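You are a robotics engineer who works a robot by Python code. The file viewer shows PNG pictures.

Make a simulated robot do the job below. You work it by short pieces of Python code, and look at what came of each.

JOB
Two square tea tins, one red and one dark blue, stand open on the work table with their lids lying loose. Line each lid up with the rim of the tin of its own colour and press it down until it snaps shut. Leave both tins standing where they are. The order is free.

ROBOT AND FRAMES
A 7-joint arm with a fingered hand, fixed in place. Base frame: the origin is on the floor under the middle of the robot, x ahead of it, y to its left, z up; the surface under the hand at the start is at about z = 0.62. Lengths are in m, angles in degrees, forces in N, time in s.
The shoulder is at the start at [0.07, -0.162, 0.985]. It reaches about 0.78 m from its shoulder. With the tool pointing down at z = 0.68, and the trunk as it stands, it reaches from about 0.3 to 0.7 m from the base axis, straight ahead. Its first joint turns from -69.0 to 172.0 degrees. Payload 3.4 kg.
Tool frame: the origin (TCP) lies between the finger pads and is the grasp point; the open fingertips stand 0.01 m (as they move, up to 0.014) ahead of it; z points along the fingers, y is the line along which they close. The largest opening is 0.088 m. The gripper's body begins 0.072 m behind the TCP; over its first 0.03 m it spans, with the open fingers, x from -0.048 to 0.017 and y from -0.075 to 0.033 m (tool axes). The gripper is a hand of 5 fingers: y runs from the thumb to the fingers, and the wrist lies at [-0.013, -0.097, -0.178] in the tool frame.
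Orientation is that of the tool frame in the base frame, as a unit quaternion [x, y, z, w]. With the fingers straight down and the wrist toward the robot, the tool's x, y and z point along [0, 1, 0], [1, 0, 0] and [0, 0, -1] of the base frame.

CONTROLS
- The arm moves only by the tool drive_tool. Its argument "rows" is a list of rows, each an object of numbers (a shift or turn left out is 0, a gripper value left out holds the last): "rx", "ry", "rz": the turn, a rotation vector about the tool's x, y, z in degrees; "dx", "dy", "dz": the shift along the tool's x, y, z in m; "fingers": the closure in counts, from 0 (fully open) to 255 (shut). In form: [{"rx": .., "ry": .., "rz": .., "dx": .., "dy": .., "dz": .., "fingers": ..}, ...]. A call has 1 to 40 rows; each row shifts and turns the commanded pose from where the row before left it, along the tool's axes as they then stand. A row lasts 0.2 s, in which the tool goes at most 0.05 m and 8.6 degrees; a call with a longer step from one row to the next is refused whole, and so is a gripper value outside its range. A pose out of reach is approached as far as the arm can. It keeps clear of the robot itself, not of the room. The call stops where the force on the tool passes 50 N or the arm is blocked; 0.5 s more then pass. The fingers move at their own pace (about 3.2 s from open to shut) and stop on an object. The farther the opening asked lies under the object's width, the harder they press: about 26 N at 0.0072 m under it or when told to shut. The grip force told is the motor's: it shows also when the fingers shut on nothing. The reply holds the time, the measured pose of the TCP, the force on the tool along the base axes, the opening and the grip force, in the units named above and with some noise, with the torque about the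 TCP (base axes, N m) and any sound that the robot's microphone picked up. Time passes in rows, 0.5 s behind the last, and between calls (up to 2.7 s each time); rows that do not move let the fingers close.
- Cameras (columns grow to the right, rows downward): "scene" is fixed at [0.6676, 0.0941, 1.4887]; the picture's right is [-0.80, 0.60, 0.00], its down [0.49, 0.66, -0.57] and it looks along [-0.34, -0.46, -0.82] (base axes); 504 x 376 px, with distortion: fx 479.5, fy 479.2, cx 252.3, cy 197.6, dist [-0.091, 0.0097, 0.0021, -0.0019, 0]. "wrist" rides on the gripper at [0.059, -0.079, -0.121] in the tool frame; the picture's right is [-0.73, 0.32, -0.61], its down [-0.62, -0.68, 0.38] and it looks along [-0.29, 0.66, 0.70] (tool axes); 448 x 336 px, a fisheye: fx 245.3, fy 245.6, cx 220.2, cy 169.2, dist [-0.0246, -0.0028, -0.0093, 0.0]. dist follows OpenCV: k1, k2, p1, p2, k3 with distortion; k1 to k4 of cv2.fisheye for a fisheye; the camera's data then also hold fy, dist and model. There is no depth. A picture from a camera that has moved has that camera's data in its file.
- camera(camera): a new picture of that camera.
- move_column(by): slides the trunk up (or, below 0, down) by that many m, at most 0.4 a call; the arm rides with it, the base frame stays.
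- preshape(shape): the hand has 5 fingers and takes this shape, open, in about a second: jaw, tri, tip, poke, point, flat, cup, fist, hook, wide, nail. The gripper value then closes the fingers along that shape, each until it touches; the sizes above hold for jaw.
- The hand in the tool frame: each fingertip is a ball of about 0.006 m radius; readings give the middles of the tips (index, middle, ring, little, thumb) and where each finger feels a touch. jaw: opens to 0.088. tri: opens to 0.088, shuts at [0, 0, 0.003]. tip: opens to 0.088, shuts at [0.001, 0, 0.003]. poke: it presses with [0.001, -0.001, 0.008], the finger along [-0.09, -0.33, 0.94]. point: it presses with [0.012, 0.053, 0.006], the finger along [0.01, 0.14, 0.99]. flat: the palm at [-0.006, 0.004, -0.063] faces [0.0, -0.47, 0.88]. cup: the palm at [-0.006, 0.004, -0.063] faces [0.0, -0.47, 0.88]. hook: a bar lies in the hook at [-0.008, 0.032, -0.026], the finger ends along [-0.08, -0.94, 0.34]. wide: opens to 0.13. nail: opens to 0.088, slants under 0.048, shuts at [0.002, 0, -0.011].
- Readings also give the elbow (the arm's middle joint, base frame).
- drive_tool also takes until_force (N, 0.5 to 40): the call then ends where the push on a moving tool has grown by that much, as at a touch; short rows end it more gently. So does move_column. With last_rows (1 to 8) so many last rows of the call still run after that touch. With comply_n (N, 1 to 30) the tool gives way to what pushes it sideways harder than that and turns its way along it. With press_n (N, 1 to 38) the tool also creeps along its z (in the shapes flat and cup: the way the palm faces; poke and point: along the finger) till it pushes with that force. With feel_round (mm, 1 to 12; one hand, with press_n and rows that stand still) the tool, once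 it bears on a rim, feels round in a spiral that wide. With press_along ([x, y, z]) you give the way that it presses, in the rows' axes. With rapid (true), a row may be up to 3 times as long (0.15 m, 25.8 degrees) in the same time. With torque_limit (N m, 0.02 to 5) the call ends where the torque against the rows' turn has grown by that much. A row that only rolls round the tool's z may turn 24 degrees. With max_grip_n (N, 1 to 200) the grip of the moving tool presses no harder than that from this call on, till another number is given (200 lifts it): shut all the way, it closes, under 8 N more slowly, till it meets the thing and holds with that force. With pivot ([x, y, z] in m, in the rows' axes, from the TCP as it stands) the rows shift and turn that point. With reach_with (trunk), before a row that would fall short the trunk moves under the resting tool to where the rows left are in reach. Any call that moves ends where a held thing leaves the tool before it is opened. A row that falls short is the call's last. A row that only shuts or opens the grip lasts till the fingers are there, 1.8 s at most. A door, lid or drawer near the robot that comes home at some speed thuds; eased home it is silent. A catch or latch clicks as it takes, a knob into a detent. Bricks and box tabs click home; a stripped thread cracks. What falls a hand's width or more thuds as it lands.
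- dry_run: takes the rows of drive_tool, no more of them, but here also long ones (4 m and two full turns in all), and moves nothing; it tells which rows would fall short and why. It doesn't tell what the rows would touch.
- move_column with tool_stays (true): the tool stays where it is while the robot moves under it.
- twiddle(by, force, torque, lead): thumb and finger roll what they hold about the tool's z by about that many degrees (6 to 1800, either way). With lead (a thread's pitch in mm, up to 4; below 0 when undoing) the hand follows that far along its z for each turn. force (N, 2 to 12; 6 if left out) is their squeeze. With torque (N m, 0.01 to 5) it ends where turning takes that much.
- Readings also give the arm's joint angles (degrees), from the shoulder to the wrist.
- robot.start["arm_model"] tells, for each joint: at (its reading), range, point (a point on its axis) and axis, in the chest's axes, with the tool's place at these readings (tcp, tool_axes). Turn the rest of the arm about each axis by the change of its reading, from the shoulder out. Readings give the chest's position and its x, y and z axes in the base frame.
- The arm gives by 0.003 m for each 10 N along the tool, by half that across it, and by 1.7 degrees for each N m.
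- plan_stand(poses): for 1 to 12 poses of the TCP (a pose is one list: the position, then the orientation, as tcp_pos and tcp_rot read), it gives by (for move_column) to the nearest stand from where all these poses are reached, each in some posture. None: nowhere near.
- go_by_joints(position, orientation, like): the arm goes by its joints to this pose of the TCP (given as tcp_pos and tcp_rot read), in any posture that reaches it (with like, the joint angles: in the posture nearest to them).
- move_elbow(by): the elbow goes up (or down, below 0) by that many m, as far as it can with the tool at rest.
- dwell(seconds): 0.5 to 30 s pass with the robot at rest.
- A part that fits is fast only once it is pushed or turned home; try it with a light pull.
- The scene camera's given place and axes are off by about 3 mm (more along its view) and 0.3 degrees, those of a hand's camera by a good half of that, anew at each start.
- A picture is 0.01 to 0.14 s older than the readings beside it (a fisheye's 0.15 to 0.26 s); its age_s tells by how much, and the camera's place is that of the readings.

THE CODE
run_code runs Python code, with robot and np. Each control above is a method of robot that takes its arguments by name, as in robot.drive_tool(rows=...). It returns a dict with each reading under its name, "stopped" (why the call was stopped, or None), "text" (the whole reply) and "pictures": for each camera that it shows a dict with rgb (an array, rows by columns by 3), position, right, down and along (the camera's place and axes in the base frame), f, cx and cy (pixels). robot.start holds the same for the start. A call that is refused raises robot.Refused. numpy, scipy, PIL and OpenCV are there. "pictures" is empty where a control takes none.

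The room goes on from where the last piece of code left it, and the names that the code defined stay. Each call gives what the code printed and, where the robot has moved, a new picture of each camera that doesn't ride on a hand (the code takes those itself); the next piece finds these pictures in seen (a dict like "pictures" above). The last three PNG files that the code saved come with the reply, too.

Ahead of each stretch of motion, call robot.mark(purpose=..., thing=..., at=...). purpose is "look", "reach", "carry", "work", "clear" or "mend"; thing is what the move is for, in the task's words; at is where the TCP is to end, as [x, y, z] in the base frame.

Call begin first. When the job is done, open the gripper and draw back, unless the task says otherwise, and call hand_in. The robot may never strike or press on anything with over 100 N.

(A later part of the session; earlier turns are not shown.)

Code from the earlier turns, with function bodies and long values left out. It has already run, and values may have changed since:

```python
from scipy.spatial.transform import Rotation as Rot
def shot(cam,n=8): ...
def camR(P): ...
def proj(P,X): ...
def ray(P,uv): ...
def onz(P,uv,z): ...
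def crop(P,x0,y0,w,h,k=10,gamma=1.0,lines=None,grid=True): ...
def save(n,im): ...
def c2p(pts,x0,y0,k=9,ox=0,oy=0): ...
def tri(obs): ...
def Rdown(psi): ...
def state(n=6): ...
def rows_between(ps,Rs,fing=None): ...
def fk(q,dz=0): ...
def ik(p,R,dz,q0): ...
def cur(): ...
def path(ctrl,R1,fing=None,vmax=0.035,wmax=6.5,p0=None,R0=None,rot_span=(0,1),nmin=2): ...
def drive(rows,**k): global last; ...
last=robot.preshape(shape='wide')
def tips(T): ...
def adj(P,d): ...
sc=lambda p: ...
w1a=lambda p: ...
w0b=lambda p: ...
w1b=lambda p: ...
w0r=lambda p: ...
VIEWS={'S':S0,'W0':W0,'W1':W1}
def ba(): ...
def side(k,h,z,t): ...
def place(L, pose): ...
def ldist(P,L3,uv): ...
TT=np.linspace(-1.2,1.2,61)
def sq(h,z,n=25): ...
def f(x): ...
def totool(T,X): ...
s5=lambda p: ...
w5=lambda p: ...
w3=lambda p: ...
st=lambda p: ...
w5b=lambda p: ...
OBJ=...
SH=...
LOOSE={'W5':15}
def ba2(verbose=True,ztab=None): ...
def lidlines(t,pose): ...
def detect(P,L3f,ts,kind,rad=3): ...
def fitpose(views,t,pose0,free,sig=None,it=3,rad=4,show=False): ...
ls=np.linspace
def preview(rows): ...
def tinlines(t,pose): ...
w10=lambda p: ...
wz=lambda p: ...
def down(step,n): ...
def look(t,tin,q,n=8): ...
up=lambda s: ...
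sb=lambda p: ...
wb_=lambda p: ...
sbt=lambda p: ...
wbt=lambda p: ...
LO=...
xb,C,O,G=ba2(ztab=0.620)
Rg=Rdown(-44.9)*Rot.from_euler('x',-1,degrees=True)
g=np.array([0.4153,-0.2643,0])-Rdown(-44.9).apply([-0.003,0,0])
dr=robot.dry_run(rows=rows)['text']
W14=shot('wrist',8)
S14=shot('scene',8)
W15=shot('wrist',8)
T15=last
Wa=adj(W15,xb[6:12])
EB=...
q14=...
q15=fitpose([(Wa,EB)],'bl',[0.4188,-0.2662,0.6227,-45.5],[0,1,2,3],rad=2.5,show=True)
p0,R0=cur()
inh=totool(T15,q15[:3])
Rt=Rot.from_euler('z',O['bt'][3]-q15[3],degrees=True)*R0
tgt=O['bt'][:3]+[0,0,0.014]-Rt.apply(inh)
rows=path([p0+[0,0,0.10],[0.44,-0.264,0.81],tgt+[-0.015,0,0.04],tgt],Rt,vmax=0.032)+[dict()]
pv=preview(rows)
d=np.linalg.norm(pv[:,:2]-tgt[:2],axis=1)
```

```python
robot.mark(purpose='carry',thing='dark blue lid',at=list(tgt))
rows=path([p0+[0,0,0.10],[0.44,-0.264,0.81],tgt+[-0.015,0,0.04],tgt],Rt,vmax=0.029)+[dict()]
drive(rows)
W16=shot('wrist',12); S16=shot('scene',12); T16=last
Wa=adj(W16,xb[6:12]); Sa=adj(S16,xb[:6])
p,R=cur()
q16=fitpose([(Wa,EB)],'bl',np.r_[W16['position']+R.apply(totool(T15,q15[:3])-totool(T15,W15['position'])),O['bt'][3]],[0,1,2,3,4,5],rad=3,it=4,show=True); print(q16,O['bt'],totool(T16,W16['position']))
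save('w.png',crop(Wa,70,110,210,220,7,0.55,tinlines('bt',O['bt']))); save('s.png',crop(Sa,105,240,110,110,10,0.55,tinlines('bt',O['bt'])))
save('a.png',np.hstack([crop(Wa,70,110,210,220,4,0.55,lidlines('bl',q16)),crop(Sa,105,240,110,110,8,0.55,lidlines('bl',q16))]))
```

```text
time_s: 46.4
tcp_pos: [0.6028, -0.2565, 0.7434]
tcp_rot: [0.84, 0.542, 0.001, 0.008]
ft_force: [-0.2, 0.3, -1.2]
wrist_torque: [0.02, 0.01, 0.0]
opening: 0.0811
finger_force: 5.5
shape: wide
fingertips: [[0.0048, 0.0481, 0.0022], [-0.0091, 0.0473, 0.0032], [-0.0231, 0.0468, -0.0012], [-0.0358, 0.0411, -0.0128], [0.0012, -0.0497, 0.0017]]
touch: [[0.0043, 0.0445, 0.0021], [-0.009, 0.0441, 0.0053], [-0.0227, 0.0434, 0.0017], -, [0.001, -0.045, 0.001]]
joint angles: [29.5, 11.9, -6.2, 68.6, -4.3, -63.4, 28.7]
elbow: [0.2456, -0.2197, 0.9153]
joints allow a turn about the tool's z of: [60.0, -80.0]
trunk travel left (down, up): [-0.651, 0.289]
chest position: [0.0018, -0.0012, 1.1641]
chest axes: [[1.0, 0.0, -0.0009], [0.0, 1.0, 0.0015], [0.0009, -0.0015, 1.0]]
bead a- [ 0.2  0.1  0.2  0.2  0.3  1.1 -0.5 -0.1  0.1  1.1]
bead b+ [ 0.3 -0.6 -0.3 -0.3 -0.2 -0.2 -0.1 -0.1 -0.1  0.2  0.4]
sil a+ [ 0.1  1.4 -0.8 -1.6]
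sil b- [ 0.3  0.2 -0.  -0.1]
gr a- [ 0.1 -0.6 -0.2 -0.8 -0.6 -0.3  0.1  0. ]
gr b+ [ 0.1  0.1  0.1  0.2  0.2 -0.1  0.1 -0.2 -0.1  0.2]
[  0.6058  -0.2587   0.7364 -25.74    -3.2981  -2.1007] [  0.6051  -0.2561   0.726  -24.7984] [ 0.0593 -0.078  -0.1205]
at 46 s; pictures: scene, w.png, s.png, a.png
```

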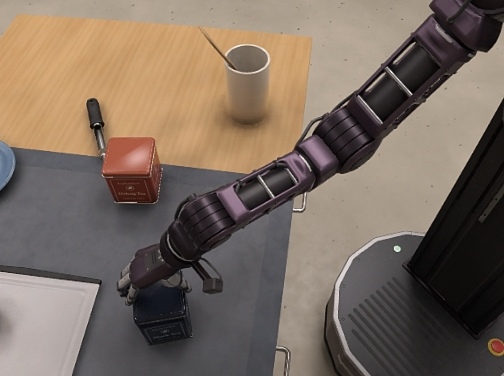

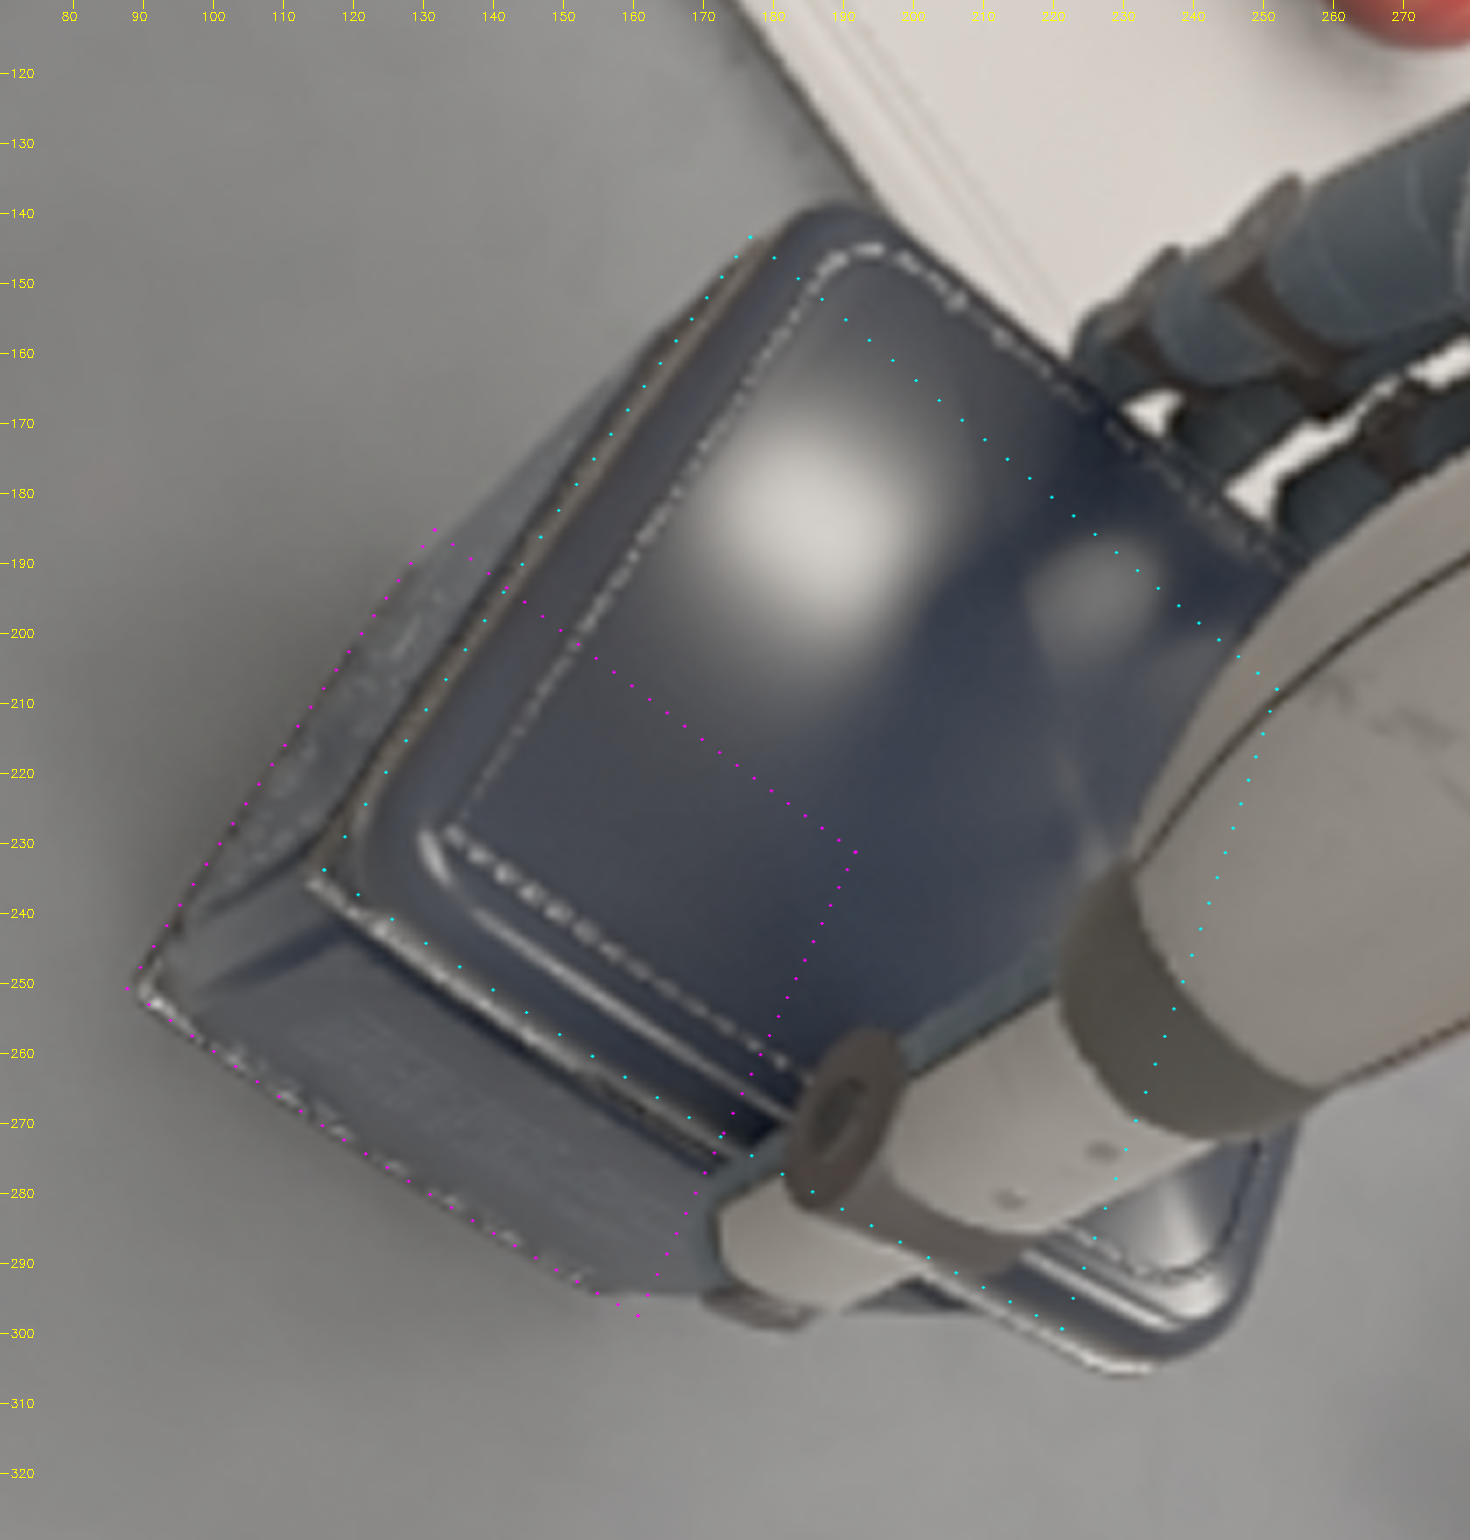

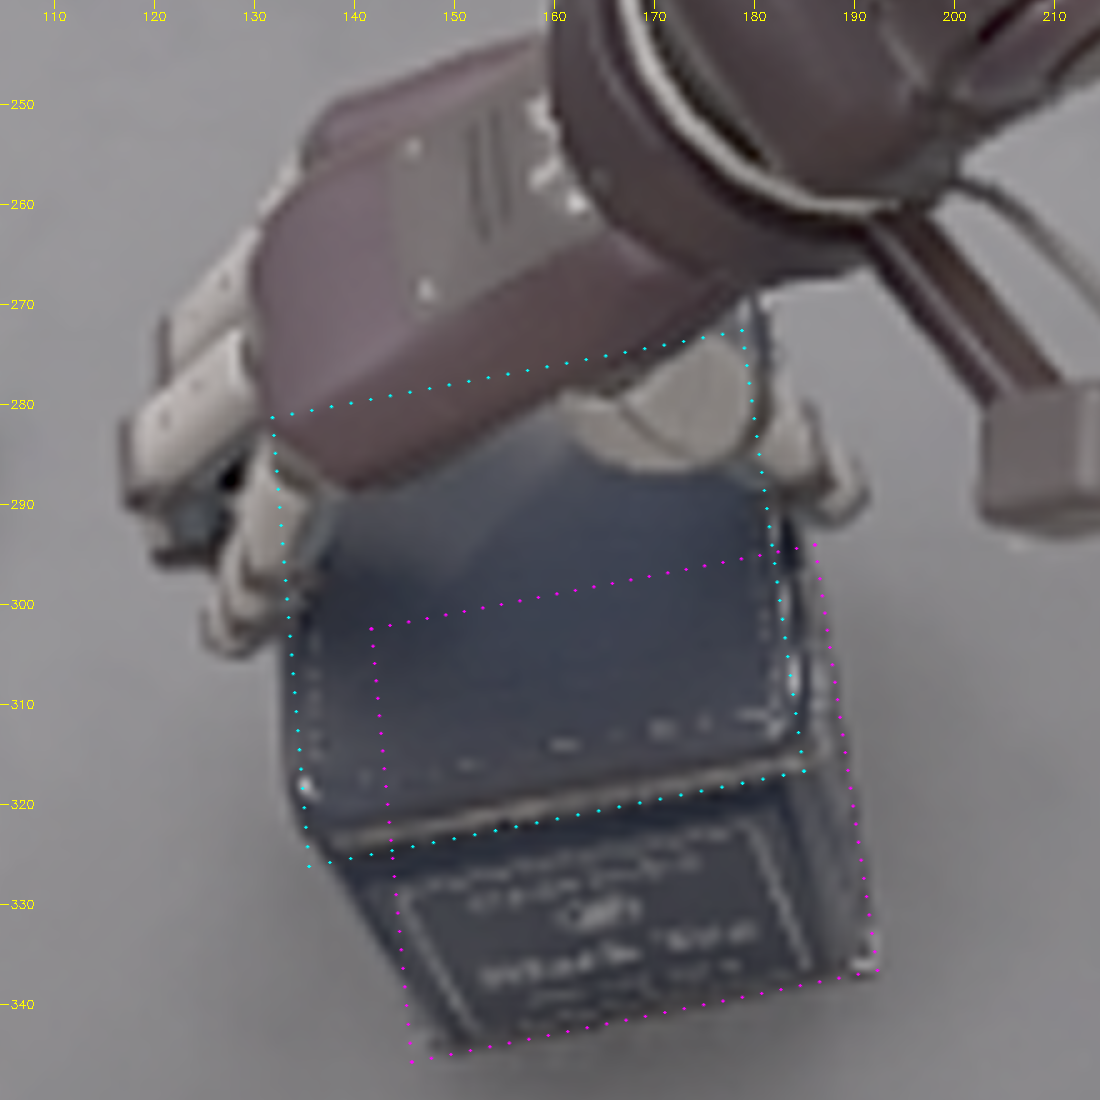

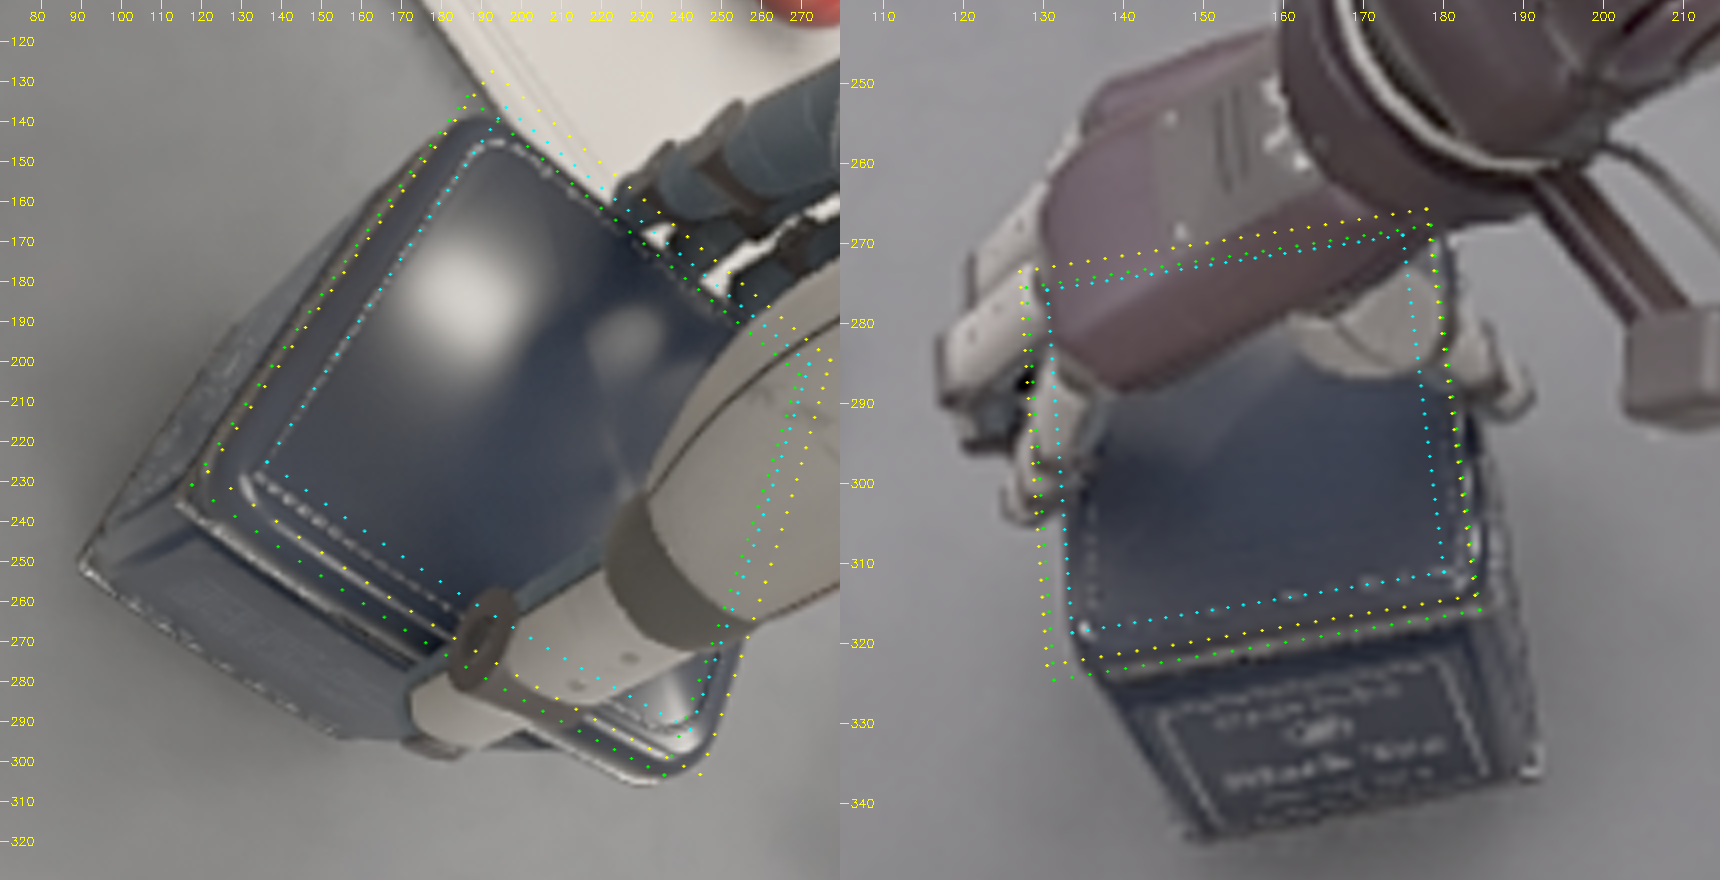

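```python
w16=lambda p:c2p(p,70,110,7); s16=lambda p:c2p(p,105,240,10)
VIEWS.update(W14=W14,W15=W15,W16=W16); LOOSE.update(W14=1.3,W15=1.3,W16=1.3)
SH['bl','gr']=list(G['bl','gr']); SH['bt','lab']=[0.0415,-0.010]; SH['rt','lab']=[0.0473,-0.010]
OBJ['bl15']=('bl',list(q15[:4])); OBJ['bl16']=('bl',[0.602,-0.255,0.734,-25,0,0])
for v,W,ob,q,E in (('W14',W14,'bl',q14,[('bead','a-',ls(0.1,0.9,5),'ridge'),EB[1],('sil','a+',ls(-0.7,0.7,6),'step'),EB[4],EB[5]]),('W15',W15,'bl15',q15,EB)):
    P=adj(W,xb[6:12])
    for n,k,ts,kind in E: LO.append((ob,v,n,k,detect(P,lambda tt:place(side(k,*G['bl',n],tt),q),ts[::2],kind,1.3)))
    uv=detect(P,lambda tt:place(side('a-',*G['bt','foot'],tt),O['bt']),ls(-.75,.75,6),'ridge',3); LO.append(('bt',v,'foot','a-',uv))
LO+=[('bl16','W16','bead','a-',w16([(350,908),(385,930),(440,968),(520,1024),(555,1050),(970,1303),(1040,1340),(1095,1366)])),
('bl16','W16','bead','b+',w16([(430,702),(480,630),(545,535),(700,315)])),
('bl16','W16','gr','a-',w16([(480,853),(505,873),(535,893),(560,910),(585,928),(690,1000),(780,1062),(1110,1253)])),
('bl16','W16','gr','b+',w16([(515,735),(545,688),(588,625),(635,548),(680,488),(715,428),(745,380),(790,312)])),
('bl16','W16','gr','a+',w16([(935,283),(957,300),(1002,337),(1045,370)])),('bl16','W16','gr','b-',w16([(1256,1170),(1243,1225)])),
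('bl16','W16','sil','a+',w16([(940,260),(1000,308),(1050,348),(1240,507)])),('bl16','W16','sil','b-',w16([(1295,1150),(1275,1220),(1255,1280)])),
('bl16','S','bead','b+',s16([(400,830),(540,808),(660,787),(770,768)])),('bl16','S','bead','a-',s16([(820,705),(815,660)])),('bl16','S','sil','a+',s16([(280,680),(285,760)])),('bl16','S','gr','b+',s16([(468,765),(565,745),(662,730)])),
('bt','W16','foot','a-',w16([(235,1058),(288,1096),(330,1125),(395,1165),(453,1202),(500,1235),(578,1277)])),
('bt','W16','lab','a-',w16([(420,975),(520,1047),(620,1115),(690,1160)])),
('rt','W10','lab','a-',wz([(400,895),(560,995),(720,1100),(900,1205)])),('rt','W1','lab','a-',w1b([(620,75),(740,165),(860,262),(920,315)]))]
xb,C,O,G=ba2(ztab=0.620)
d=O['bt'][:3]-O['bl16'][:3]; print('to go (tool x,y,z)',Rdown(O['bt'][3]).inv().apply(d),O['bt'][3]-O['bl16'][3])
save('w.png',crop(C['W16'],80,135,140,170,8,0.6))
save('a.png',np.hstack([crop(C['W16'],70,110,210,220,4,0.55,lidlines('bl',O['bl16'])+tinlines('bt',O['bt'])[1:]),crop(adj(S16,xb[:6]),105,240,110,110,8,0.55,lidlines('bl',O['bl16']))]))
```

```text
72.13913657962738
[[ 0.23 -1.08  0.78  0.32 -0.06 -0.01]
 [-0.93 -0.03  1.15  0.14 -0.18  0.11]
 [ 0.06  0.08 -0.01  0.02 -0.    0.01]
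 [ 0.2   0.59 -0.36  0.04 -0.02  0.02]
 [ 0.46 -0.54  0.59 -0.03 -0.04  0.01]
 [-0.41  0.02 -0.26  0.01  0.02 -0.01]
 [-5.84  9.43 -1.28 -0.1  -0.19 -0.74]
 [-0.37 -0.22  0.29 -0.    0.01 -0.01]
 [-0.26 -0.26  0.22 -0.01  0.01 -0.  ]
 [ 0.09 -0.14 -0.05  0.   -0.01 -0.  ]
 [-0.18  0.27 -0.22  0.    0.01  0.01]]
matc [ 0.2018 -0.3658  0.6209]
mati [ 0.2704 -0.3647  0.6246]
bead [ 0.2316 -0.3776  0.6232]
board [ 0.6741 -0.393   0.6316]
rl1 [  0.2316  -0.4468   0.6241 -44.978 ]
rl4 [  0.2329  -0.4474   0.6252 -45.6058   0.4145   0.7546]
rl5 [  0.278   -0.4744   0.6301 -47.9076]
rt [  0.4919  -0.5603   0.7283 -36.0799]
rl10 [  0.4917  -0.5626   0.7418 -36.4417  -1.3547   0.6224]
bl [  0.4153  -0.2641   0.6239 -44.84  ]
bt [  0.6051  -0.256    0.7258 -25.0164]
bl15 [  0.4197  -0.267    0.6229 -45.5741]
bl16 [  0.6018  -0.2564   0.7363 -25.9776  -3.1238   1.6401]
('rl', 'bead') [0.0491 0.    ]
('rl', 'gr') [0.0433 0.0104]
('rl', 'sil') [0.0483 0.0091]
('rt', 'rim') [0.0468 0.    ]
('rt', 'foot') [ 0.0474 -0.1031]
('bl', 'bead') [0.0437 0.    ]
('bl', 'sil') [0.0431 0.0083]
('bt', 'rim') [0.0411 0.    ]
('bt', 'foot') [ 0.0422 -0.0997]
('bl', 'gr') [0.0377 0.0104]
('bt', 'lab') [ 0.0424 -0.0078]
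('rt', 'lab') [ 0.047  -0.0116]
rl1 W3 gr a- [ 0.4 -0.  -0.4 -0.3  1.1]
rl1 W3 gr a+ [ 1.1  0.9 -0.4]
rl1 W3 sil a+ [-0.3 -0.1 -1.3]
rl4 W4 gr b+ [ 0.4 -0.5 -0.4  0.6  1.2]
rl4 W4 gr a- [ 0.2 -0.2 -1.1  0.8]
rl5 W5 bead a- [ 0.7 -0.4 -0.6 -1.1]
rl5 W5 bead b+ [1.2 0.4 0.4]
to go (tool x,y,z) [0.0017 0.0028 0.0104] 0.9611495602229105
at 46 s; pictures: w.png, a.png
```

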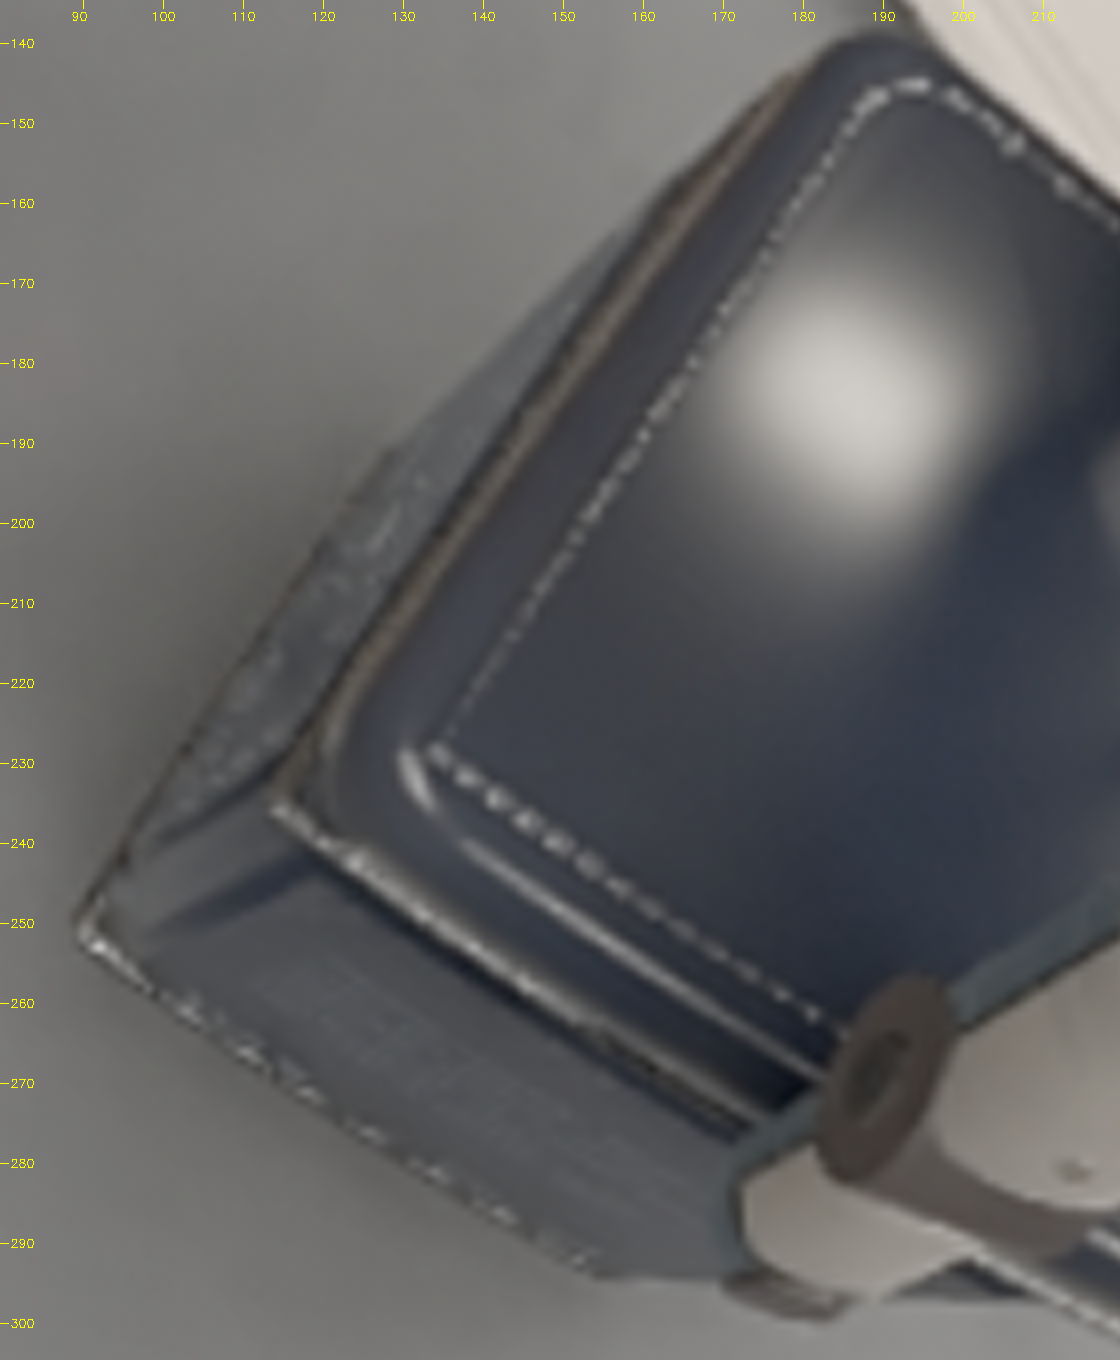

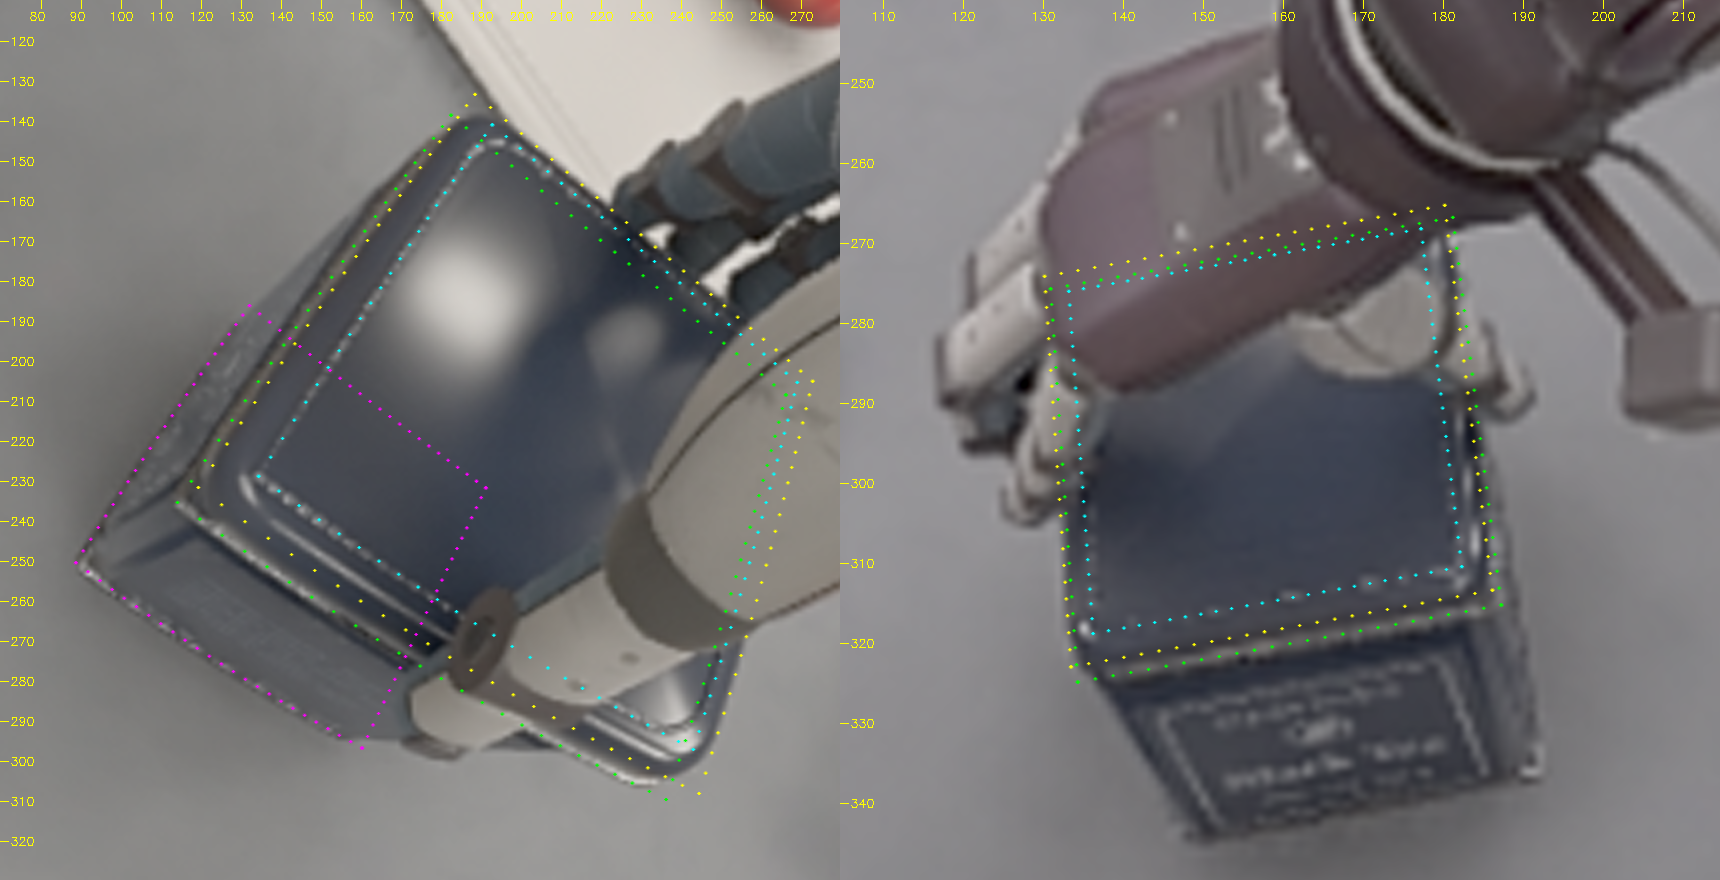

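```python
p0,R0=cur(); q=O['bl16']
dR=Rot.from_euler('ZXY',[O['bt'][3],0,0.2],degrees=True)*Rot.from_euler('ZXY',q[3:],degrees=True).inv()
R1=dR*R0; p1=O['bt'][:3]+[0,0,0.0055]+dR.apply(p0-q[:3])
robot.mark(purpose='carry',thing='dark blue lid',at=[p1[0],p1[1],0.728])
rows=path([p1],R1,nmin=3)
dn=R1.inv().apply([0,0,-1.0])
rows+=[dict(dx=float(dn[0]*0.0015),dy=float(dn[1]*0.0015),dz=float(dn[2]*0.0015))]*13
drive(rows,until_force=4); T17=last
def lookb(q,n=8):
    W=shot('wrist',n); S=shot('scene',n); Wa=adj(W,xb[6:12]); Sa=adj(S,xb[:6])
    q=fitpose([(Wa,EB)],'bl',q,[0,1,2,3,4,5],it=4,rad=3,show=True); print('lid',q,'tin',O['bt'])
    save('w.png',crop(Wa,70,110,210,220,6,0.55,lidlines('bl',q)+tinlines('bt',O['bt'])[1:])); save('s.png',crop(Sa,105,240,110,110,10,0.55))
    return W,S,q
def carried(q,Wold,Wnew):
    M=Rot.from_matrix(camR(Wnew).T@camR(Wold))
    return np.r_[Wnew['position']+M.apply(q[:3]-Wold['position']),(M*Rot.from_euler('ZXY',q[3:],degrees=True)).as_euler('ZXY',degrees=True)]
W17,S17,q17=lookb(carried(q,W16,shot('wrist',1)))
```

```text
time_s: 49.1
tcp_pos: [0.6043, -0.2535, 0.7336]
tcp_rot: [0.835, 0.55, 0.034, 0.007]
ft_force: [0.1, -0.4, 1.6]
wrist_torque: [-0.04, -0.06, 0.02]
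opening: 0.0843
finger_force: 6.3
shape: wide
fingertips: [[0.0048, 0.0481, 0.0022], [-0.0091, 0.0473, 0.0032], [-0.0234, 0.0477, 0.0005], [-0.0358, 0.0411, -0.0128], [-0.0005, -0.0497, 0.0006]]
touch: [[0.0056, 0.0428, 0.0021], [-0.01, 0.0434, 0.0046], [-0.0238, 0.0434, 0.0021], -, [0.0004, -0.0434, 0.0]]
joint angles: [28.0, 12.2, -5.2, 67.8, -1.8, -58.0, 28.1]
elbow: [0.2385, -0.2269, 0.9104]
joints allow a turn about the tool's z of: [60.0, -70.0]
trunk travel left (down, up): [-0.651, 0.289]
chest position: [0.0014, -0.0011, 1.1641]
chest axes: [[1.0, 0.0001, -0.0005], [0.0, 1.0, 0.0014], [0.0005, -0.0014, 1.0]]
stopped in row 11: the force on the tool changed by as much as was asked; the commanded pose now lies on the row's line, as far along as the tool got
bead a- [ 0.7 -0.1 -0.2 -0.1 -0.1 -0.1 -0.1  0.  -0.1 -0.1]
bead b+ [-0.2 -0.1  0.   0.   0.1  0.   0.1  0.2]
sil a+ [-0.1  0.   0.  -0.  -0.   0.2  0. ]
sil b- [-0.2 -0.   0.   0. ]
gr a- [ 0.4  0.4  0.2 -0.  -0.  -0.  -0.1  0. ]
gr b+ [-0.1  0.   0.1  0.2 -0.1 -0.1]
lid [  0.6036  -0.2548   0.7263 -24.0093   0.1653  -1.9485] tin [  0.6051  -0.256    0.7258 -25.0164]
at 49 s; pictures: scene, w.png, s.png
```

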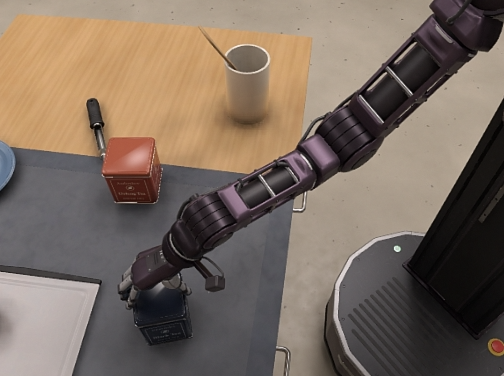

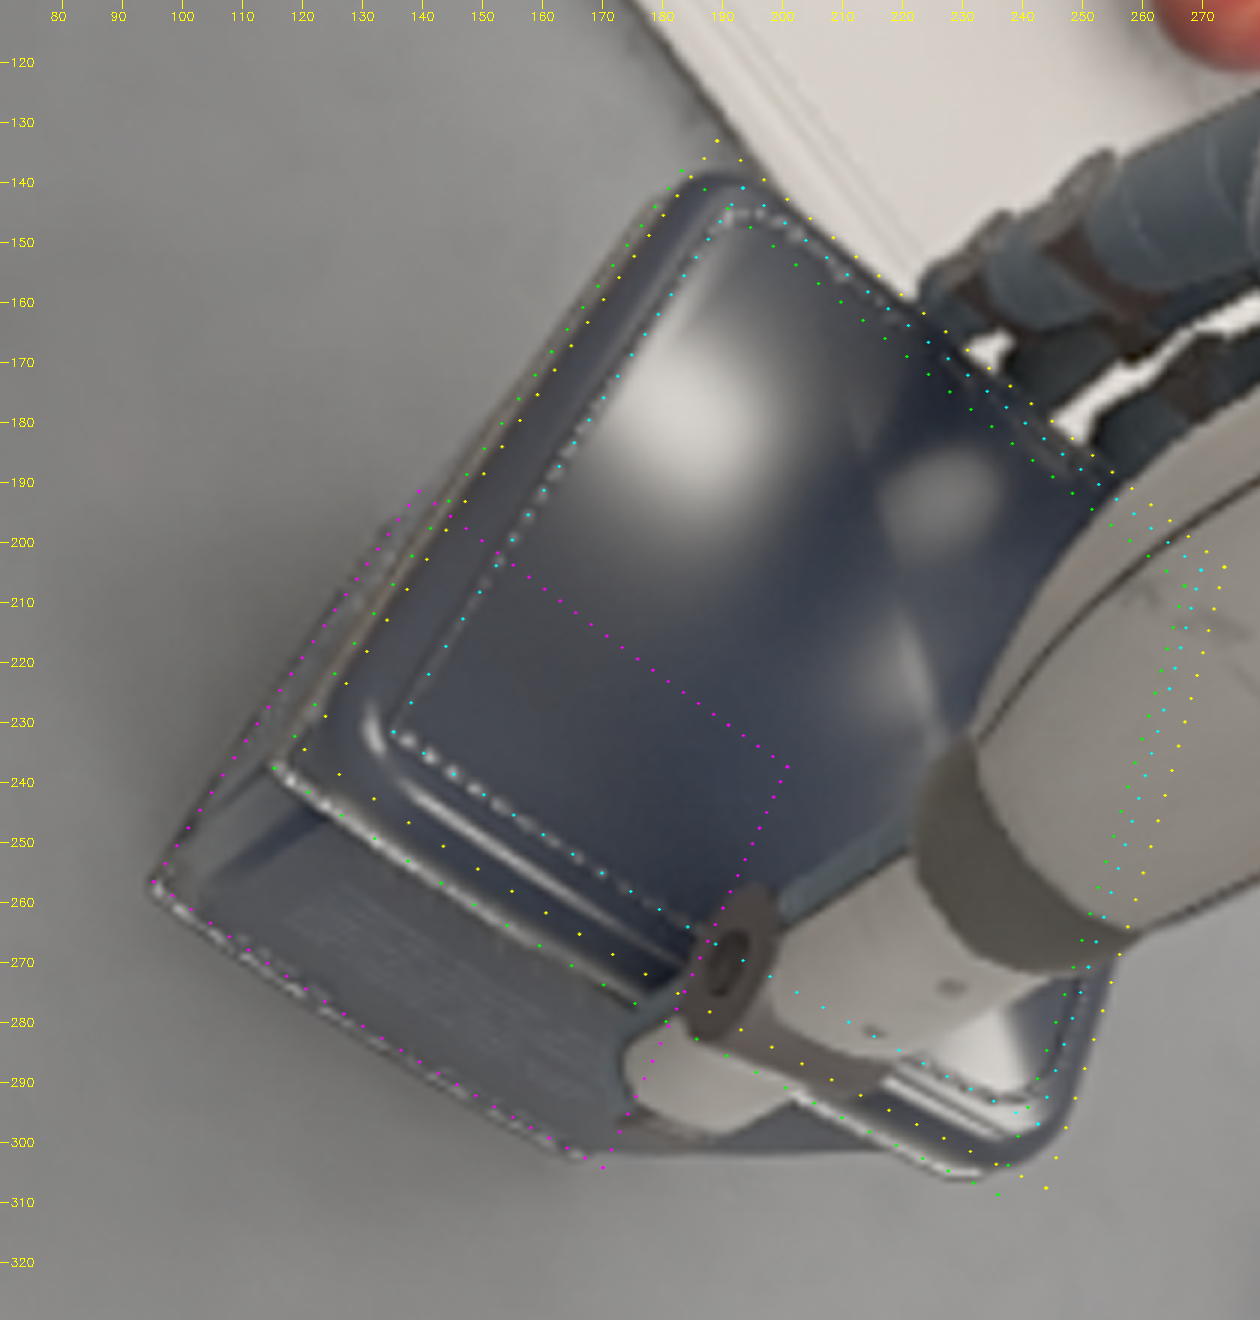

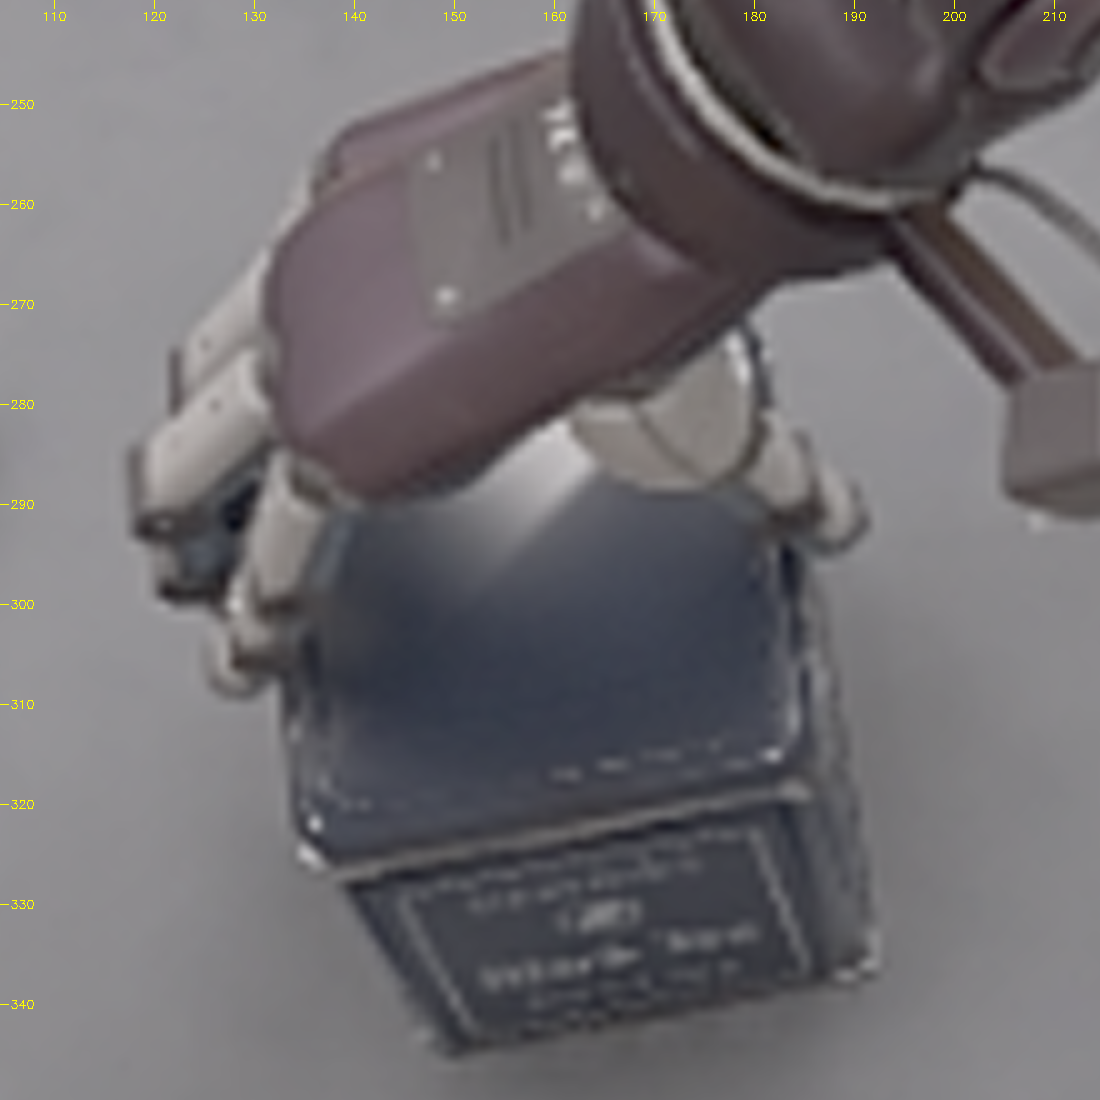

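```python
def addview(v,W,S,q,ob):
    VIEWS[v]=W; LOOSE[v]=1.5; OBJ[ob]=('bl',list(q)); P=adj(W,xb[6:12])
    for n,k,ts,kind in EB: LO.append((ob,v,n,k,detect(P,lambda tt:place(side(k,*G['bl',n],tt),q),ts,kind,1.3)))
    LO.append(('bt',v,'foot','a-',detect(P,lambda tt:place(side('a-',*G['bt','foot'],tt),O['bt']),ls(-.75,.75,7),'ridge',2.5)))
addview('W17',W17,S17,q17,'bl17')
LO+=[('bl17','S','bead','b+',s16([(380,860),(500,838),(620,817),(740,796)])),('bl17','S','gr','b+',s16([(568,774),(612,766),(670,757)])),('bl17','S','sil','a+',s16([(281,730),(287,790)]))]
xb,C,O,G=ba2(ztab=0.620,verbose=False)
print(xb[-0:][12:72].reshape(-1,6).round(2)); print(O['bl16'],O['bl17'],O['bt'])
d=O['bt'][:3]-O['bl17'][:3]; print('to go (tool x,y,z)',Rdown(O['bt'][3]).inv().apply(d),O['bt'][3]-O['bl17'][3])
save('a.png',np.hstack([crop(C['S'],122,268,80,80,9,0.5,tinlines('bt',O['bt'])),crop(C['W0'],88,63,80,80,9,0.5,tinlines('bt',O['bt']))]))
for v in ('W14','W15','W16','W17','W0','S'):
    for ob,vv,n,k,uv in LO:
        if ob=='bt' and vv==v: print(v,n,k,ldist(C[v],place(side(k,*G['bt',n],TT),O['bt']),uv).round(1))
```

```text
[[ 0.02  0.09 -0.03  0.01  0.    0.01]
 [ 0.19  0.59 -0.35  0.04 -0.02  0.02]
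 [ 0.45 -0.53  0.58 -0.03 -0.04  0.01]
 [-0.41  0.03 -0.27  0.01  0.02 -0.01]
 [-5.86  9.47 -1.27 -0.12 -0.19 -0.73]
 [-0.45 -0.24  0.28 -0.01  0.02 -0.01]
 [-0.28 -0.18  0.15 -0.01  0.01 -0.  ]
 [ 0.07 -0.1  -0.04  0.   -0.   -0.  ]
 [-0.34  0.37 -0.33  0.01  0.02  0.01]
 [ 0.51 -0.3   0.35 -0.01 -0.04 -0.01]]
[  0.6017  -0.2563   0.7362 -25.9724  -3.2112   1.5986] [  0.6041  -0.2558   0.7263 -24.2284  -0.3495  -2.2662] [  0.605   -0.2559   0.7257 -24.9498]
to go (tool x,y,z) [0.0002 0.0009 0.0006] -0.7213670471417508
W14 foot a- [ 0.   0.   0.   0.1 -0.  -0.1]
W15 foot a- [ 0.   0.   0.1  0.1 -0.1 -0.2]
W16 foot a- [ 0.1 -0.  -0.1  0.2  0.1 -0.4  0. ]
W16 lab a- [ 0.6  0.1 -0.3 -0.5]
W17 foot a- [ 0.1 -0.  -0.   0.1 -0.1 -0.1 -0. ]
W0 rim b+ [-0.1 -0.2 -0.1]
W0 rim a+ [-0.2 -0.   0.2]
W0 rim b- [ 0.3  0.3 -0.2]
W0 rim a- [-0.1 -0.3  0.1  0.2]
W0 foot a- [ 0.1  0.1  0.2 -0.1 -0.1]
W0 foot b- [ 0.2 -0.4  0. ]
S rim b- [0.1 0.3 0.5]
S rim a+ [-0.4 -0.2 -0.3]
S rim b+ [ 0.1 -0.2 -0.6]
S rim a- [0.1 0.4 0.6]
S foot b+ [-0.4 -0.3  0.5]
at 49 s; pictures: a.png
```

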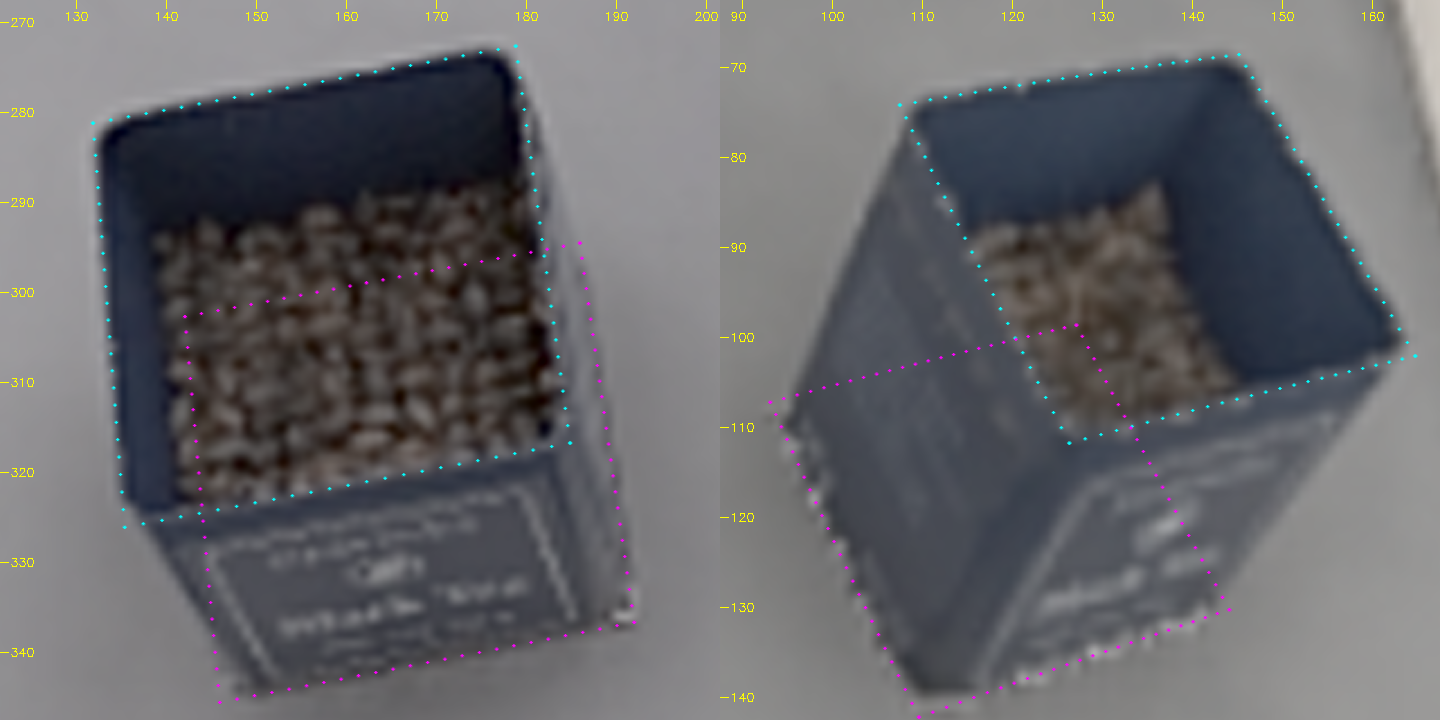

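```python
p0,R0=cur(); Rl=Rdown(O['bt'][3])
def brow(v,r=(0,0,0)):
    t=R0.inv().apply(Rl.apply(v)); w=R0.inv().apply(Rl.apply(r))
    return dict(dx=float(t[0]),dy=float(t[1]),dz=float(t[2]),rx=float(w[0]),ry=float(w[1]),rz=float(w[2]))
robot.mark(purpose='carry',thing='dark blue lid',at=[0.6057,-0.2542,0.728])
rows=[brow([0,0.0009,-0.0005],[0,0,0.35]),brow([0,0.0009,0],[0,0,0.35]),brow([0,0,0.001],[0.5,0,0]),brow([0,0,0.0015],[0.5,0,0])]+[brow([0,0,0.0015])]*7
drive(rows,until_force=4); T18=last
W18,S18,q18=lookb(carried(q17,W17,shot('wrist',1)))
```

```text
time_s: 51.5
tcp_pos: [0.6071, -0.2547, 0.7277]
tcp_rot: [0.839, 0.544, 0.031, -0.002]
ft_force: [-0.2, 0.5, 0.8]
wrist_torque: [-0.03, -0.01, 0.01]
opening: 0.0827
finger_force: 6.2
shape: wide
fingertips: [[0.0051, 0.0492, 0.0011], [-0.009, 0.0489, 0.0037], [-0.0229, 0.0482, 0.0005], [-0.0358, 0.0411, -0.0128], [-0.0005, -0.0486, 0.0004]]
touch: [[0.0053, 0.0441, 0.0019], [-0.0087, 0.0444, 0.0039], [-0.0228, 0.0434, 0.0016], -, [0.0003, -0.0435, 0.0003]]
joint angles: [28.9, 11.9, -5.0, 65.5, -1.7, -57.7, 28.3]
elbow: [0.2422, -0.2204, 0.9129]
joints allow a turn about the tool's z of: [60.0, -70.0]
trunk travel left (down, up): [-0.651, 0.289]
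chest position: [0.0014, -0.0011, 1.1641]
chest axes: [[1.0, 0.0, -0.0005], [0.0, 1.0, 0.0013], [0.0005, -0.0013, 1.0]]
stopped in row 9: the force on the tool changed by as much as was asked; the commanded pose now lies on the row's line, as far along as the tool got
bead a- [ 0.8 -0.1 -0.1 -0.1 -0.2 -0.2 -0.3  0.1 -0.  -0.1]
bead b+ [-0.4 -0.2 -0.1  0.   0.   0.1  0.1  0.1  0.1  0.1  0.1  0. ]
sil a+ [-0.3  0.1  1.  -0. ]
sil b- [-0.2  0.   0.   0. ]
gr a- [ 1.1  0.1  0.2  0.1 -0.1 -0.1  0.   0. ]
gr b+ [-0.1  0.2  0.1 -0.1  0.2 -0.1 -0.2]
lid [  0.6052  -0.2562   0.7212 -25.0418   0.1037  -0.4446] tin [  0.605   -0.2559   0.7257 -24.9498]
at 51 s; pictures: scene, w.png, s.png
```

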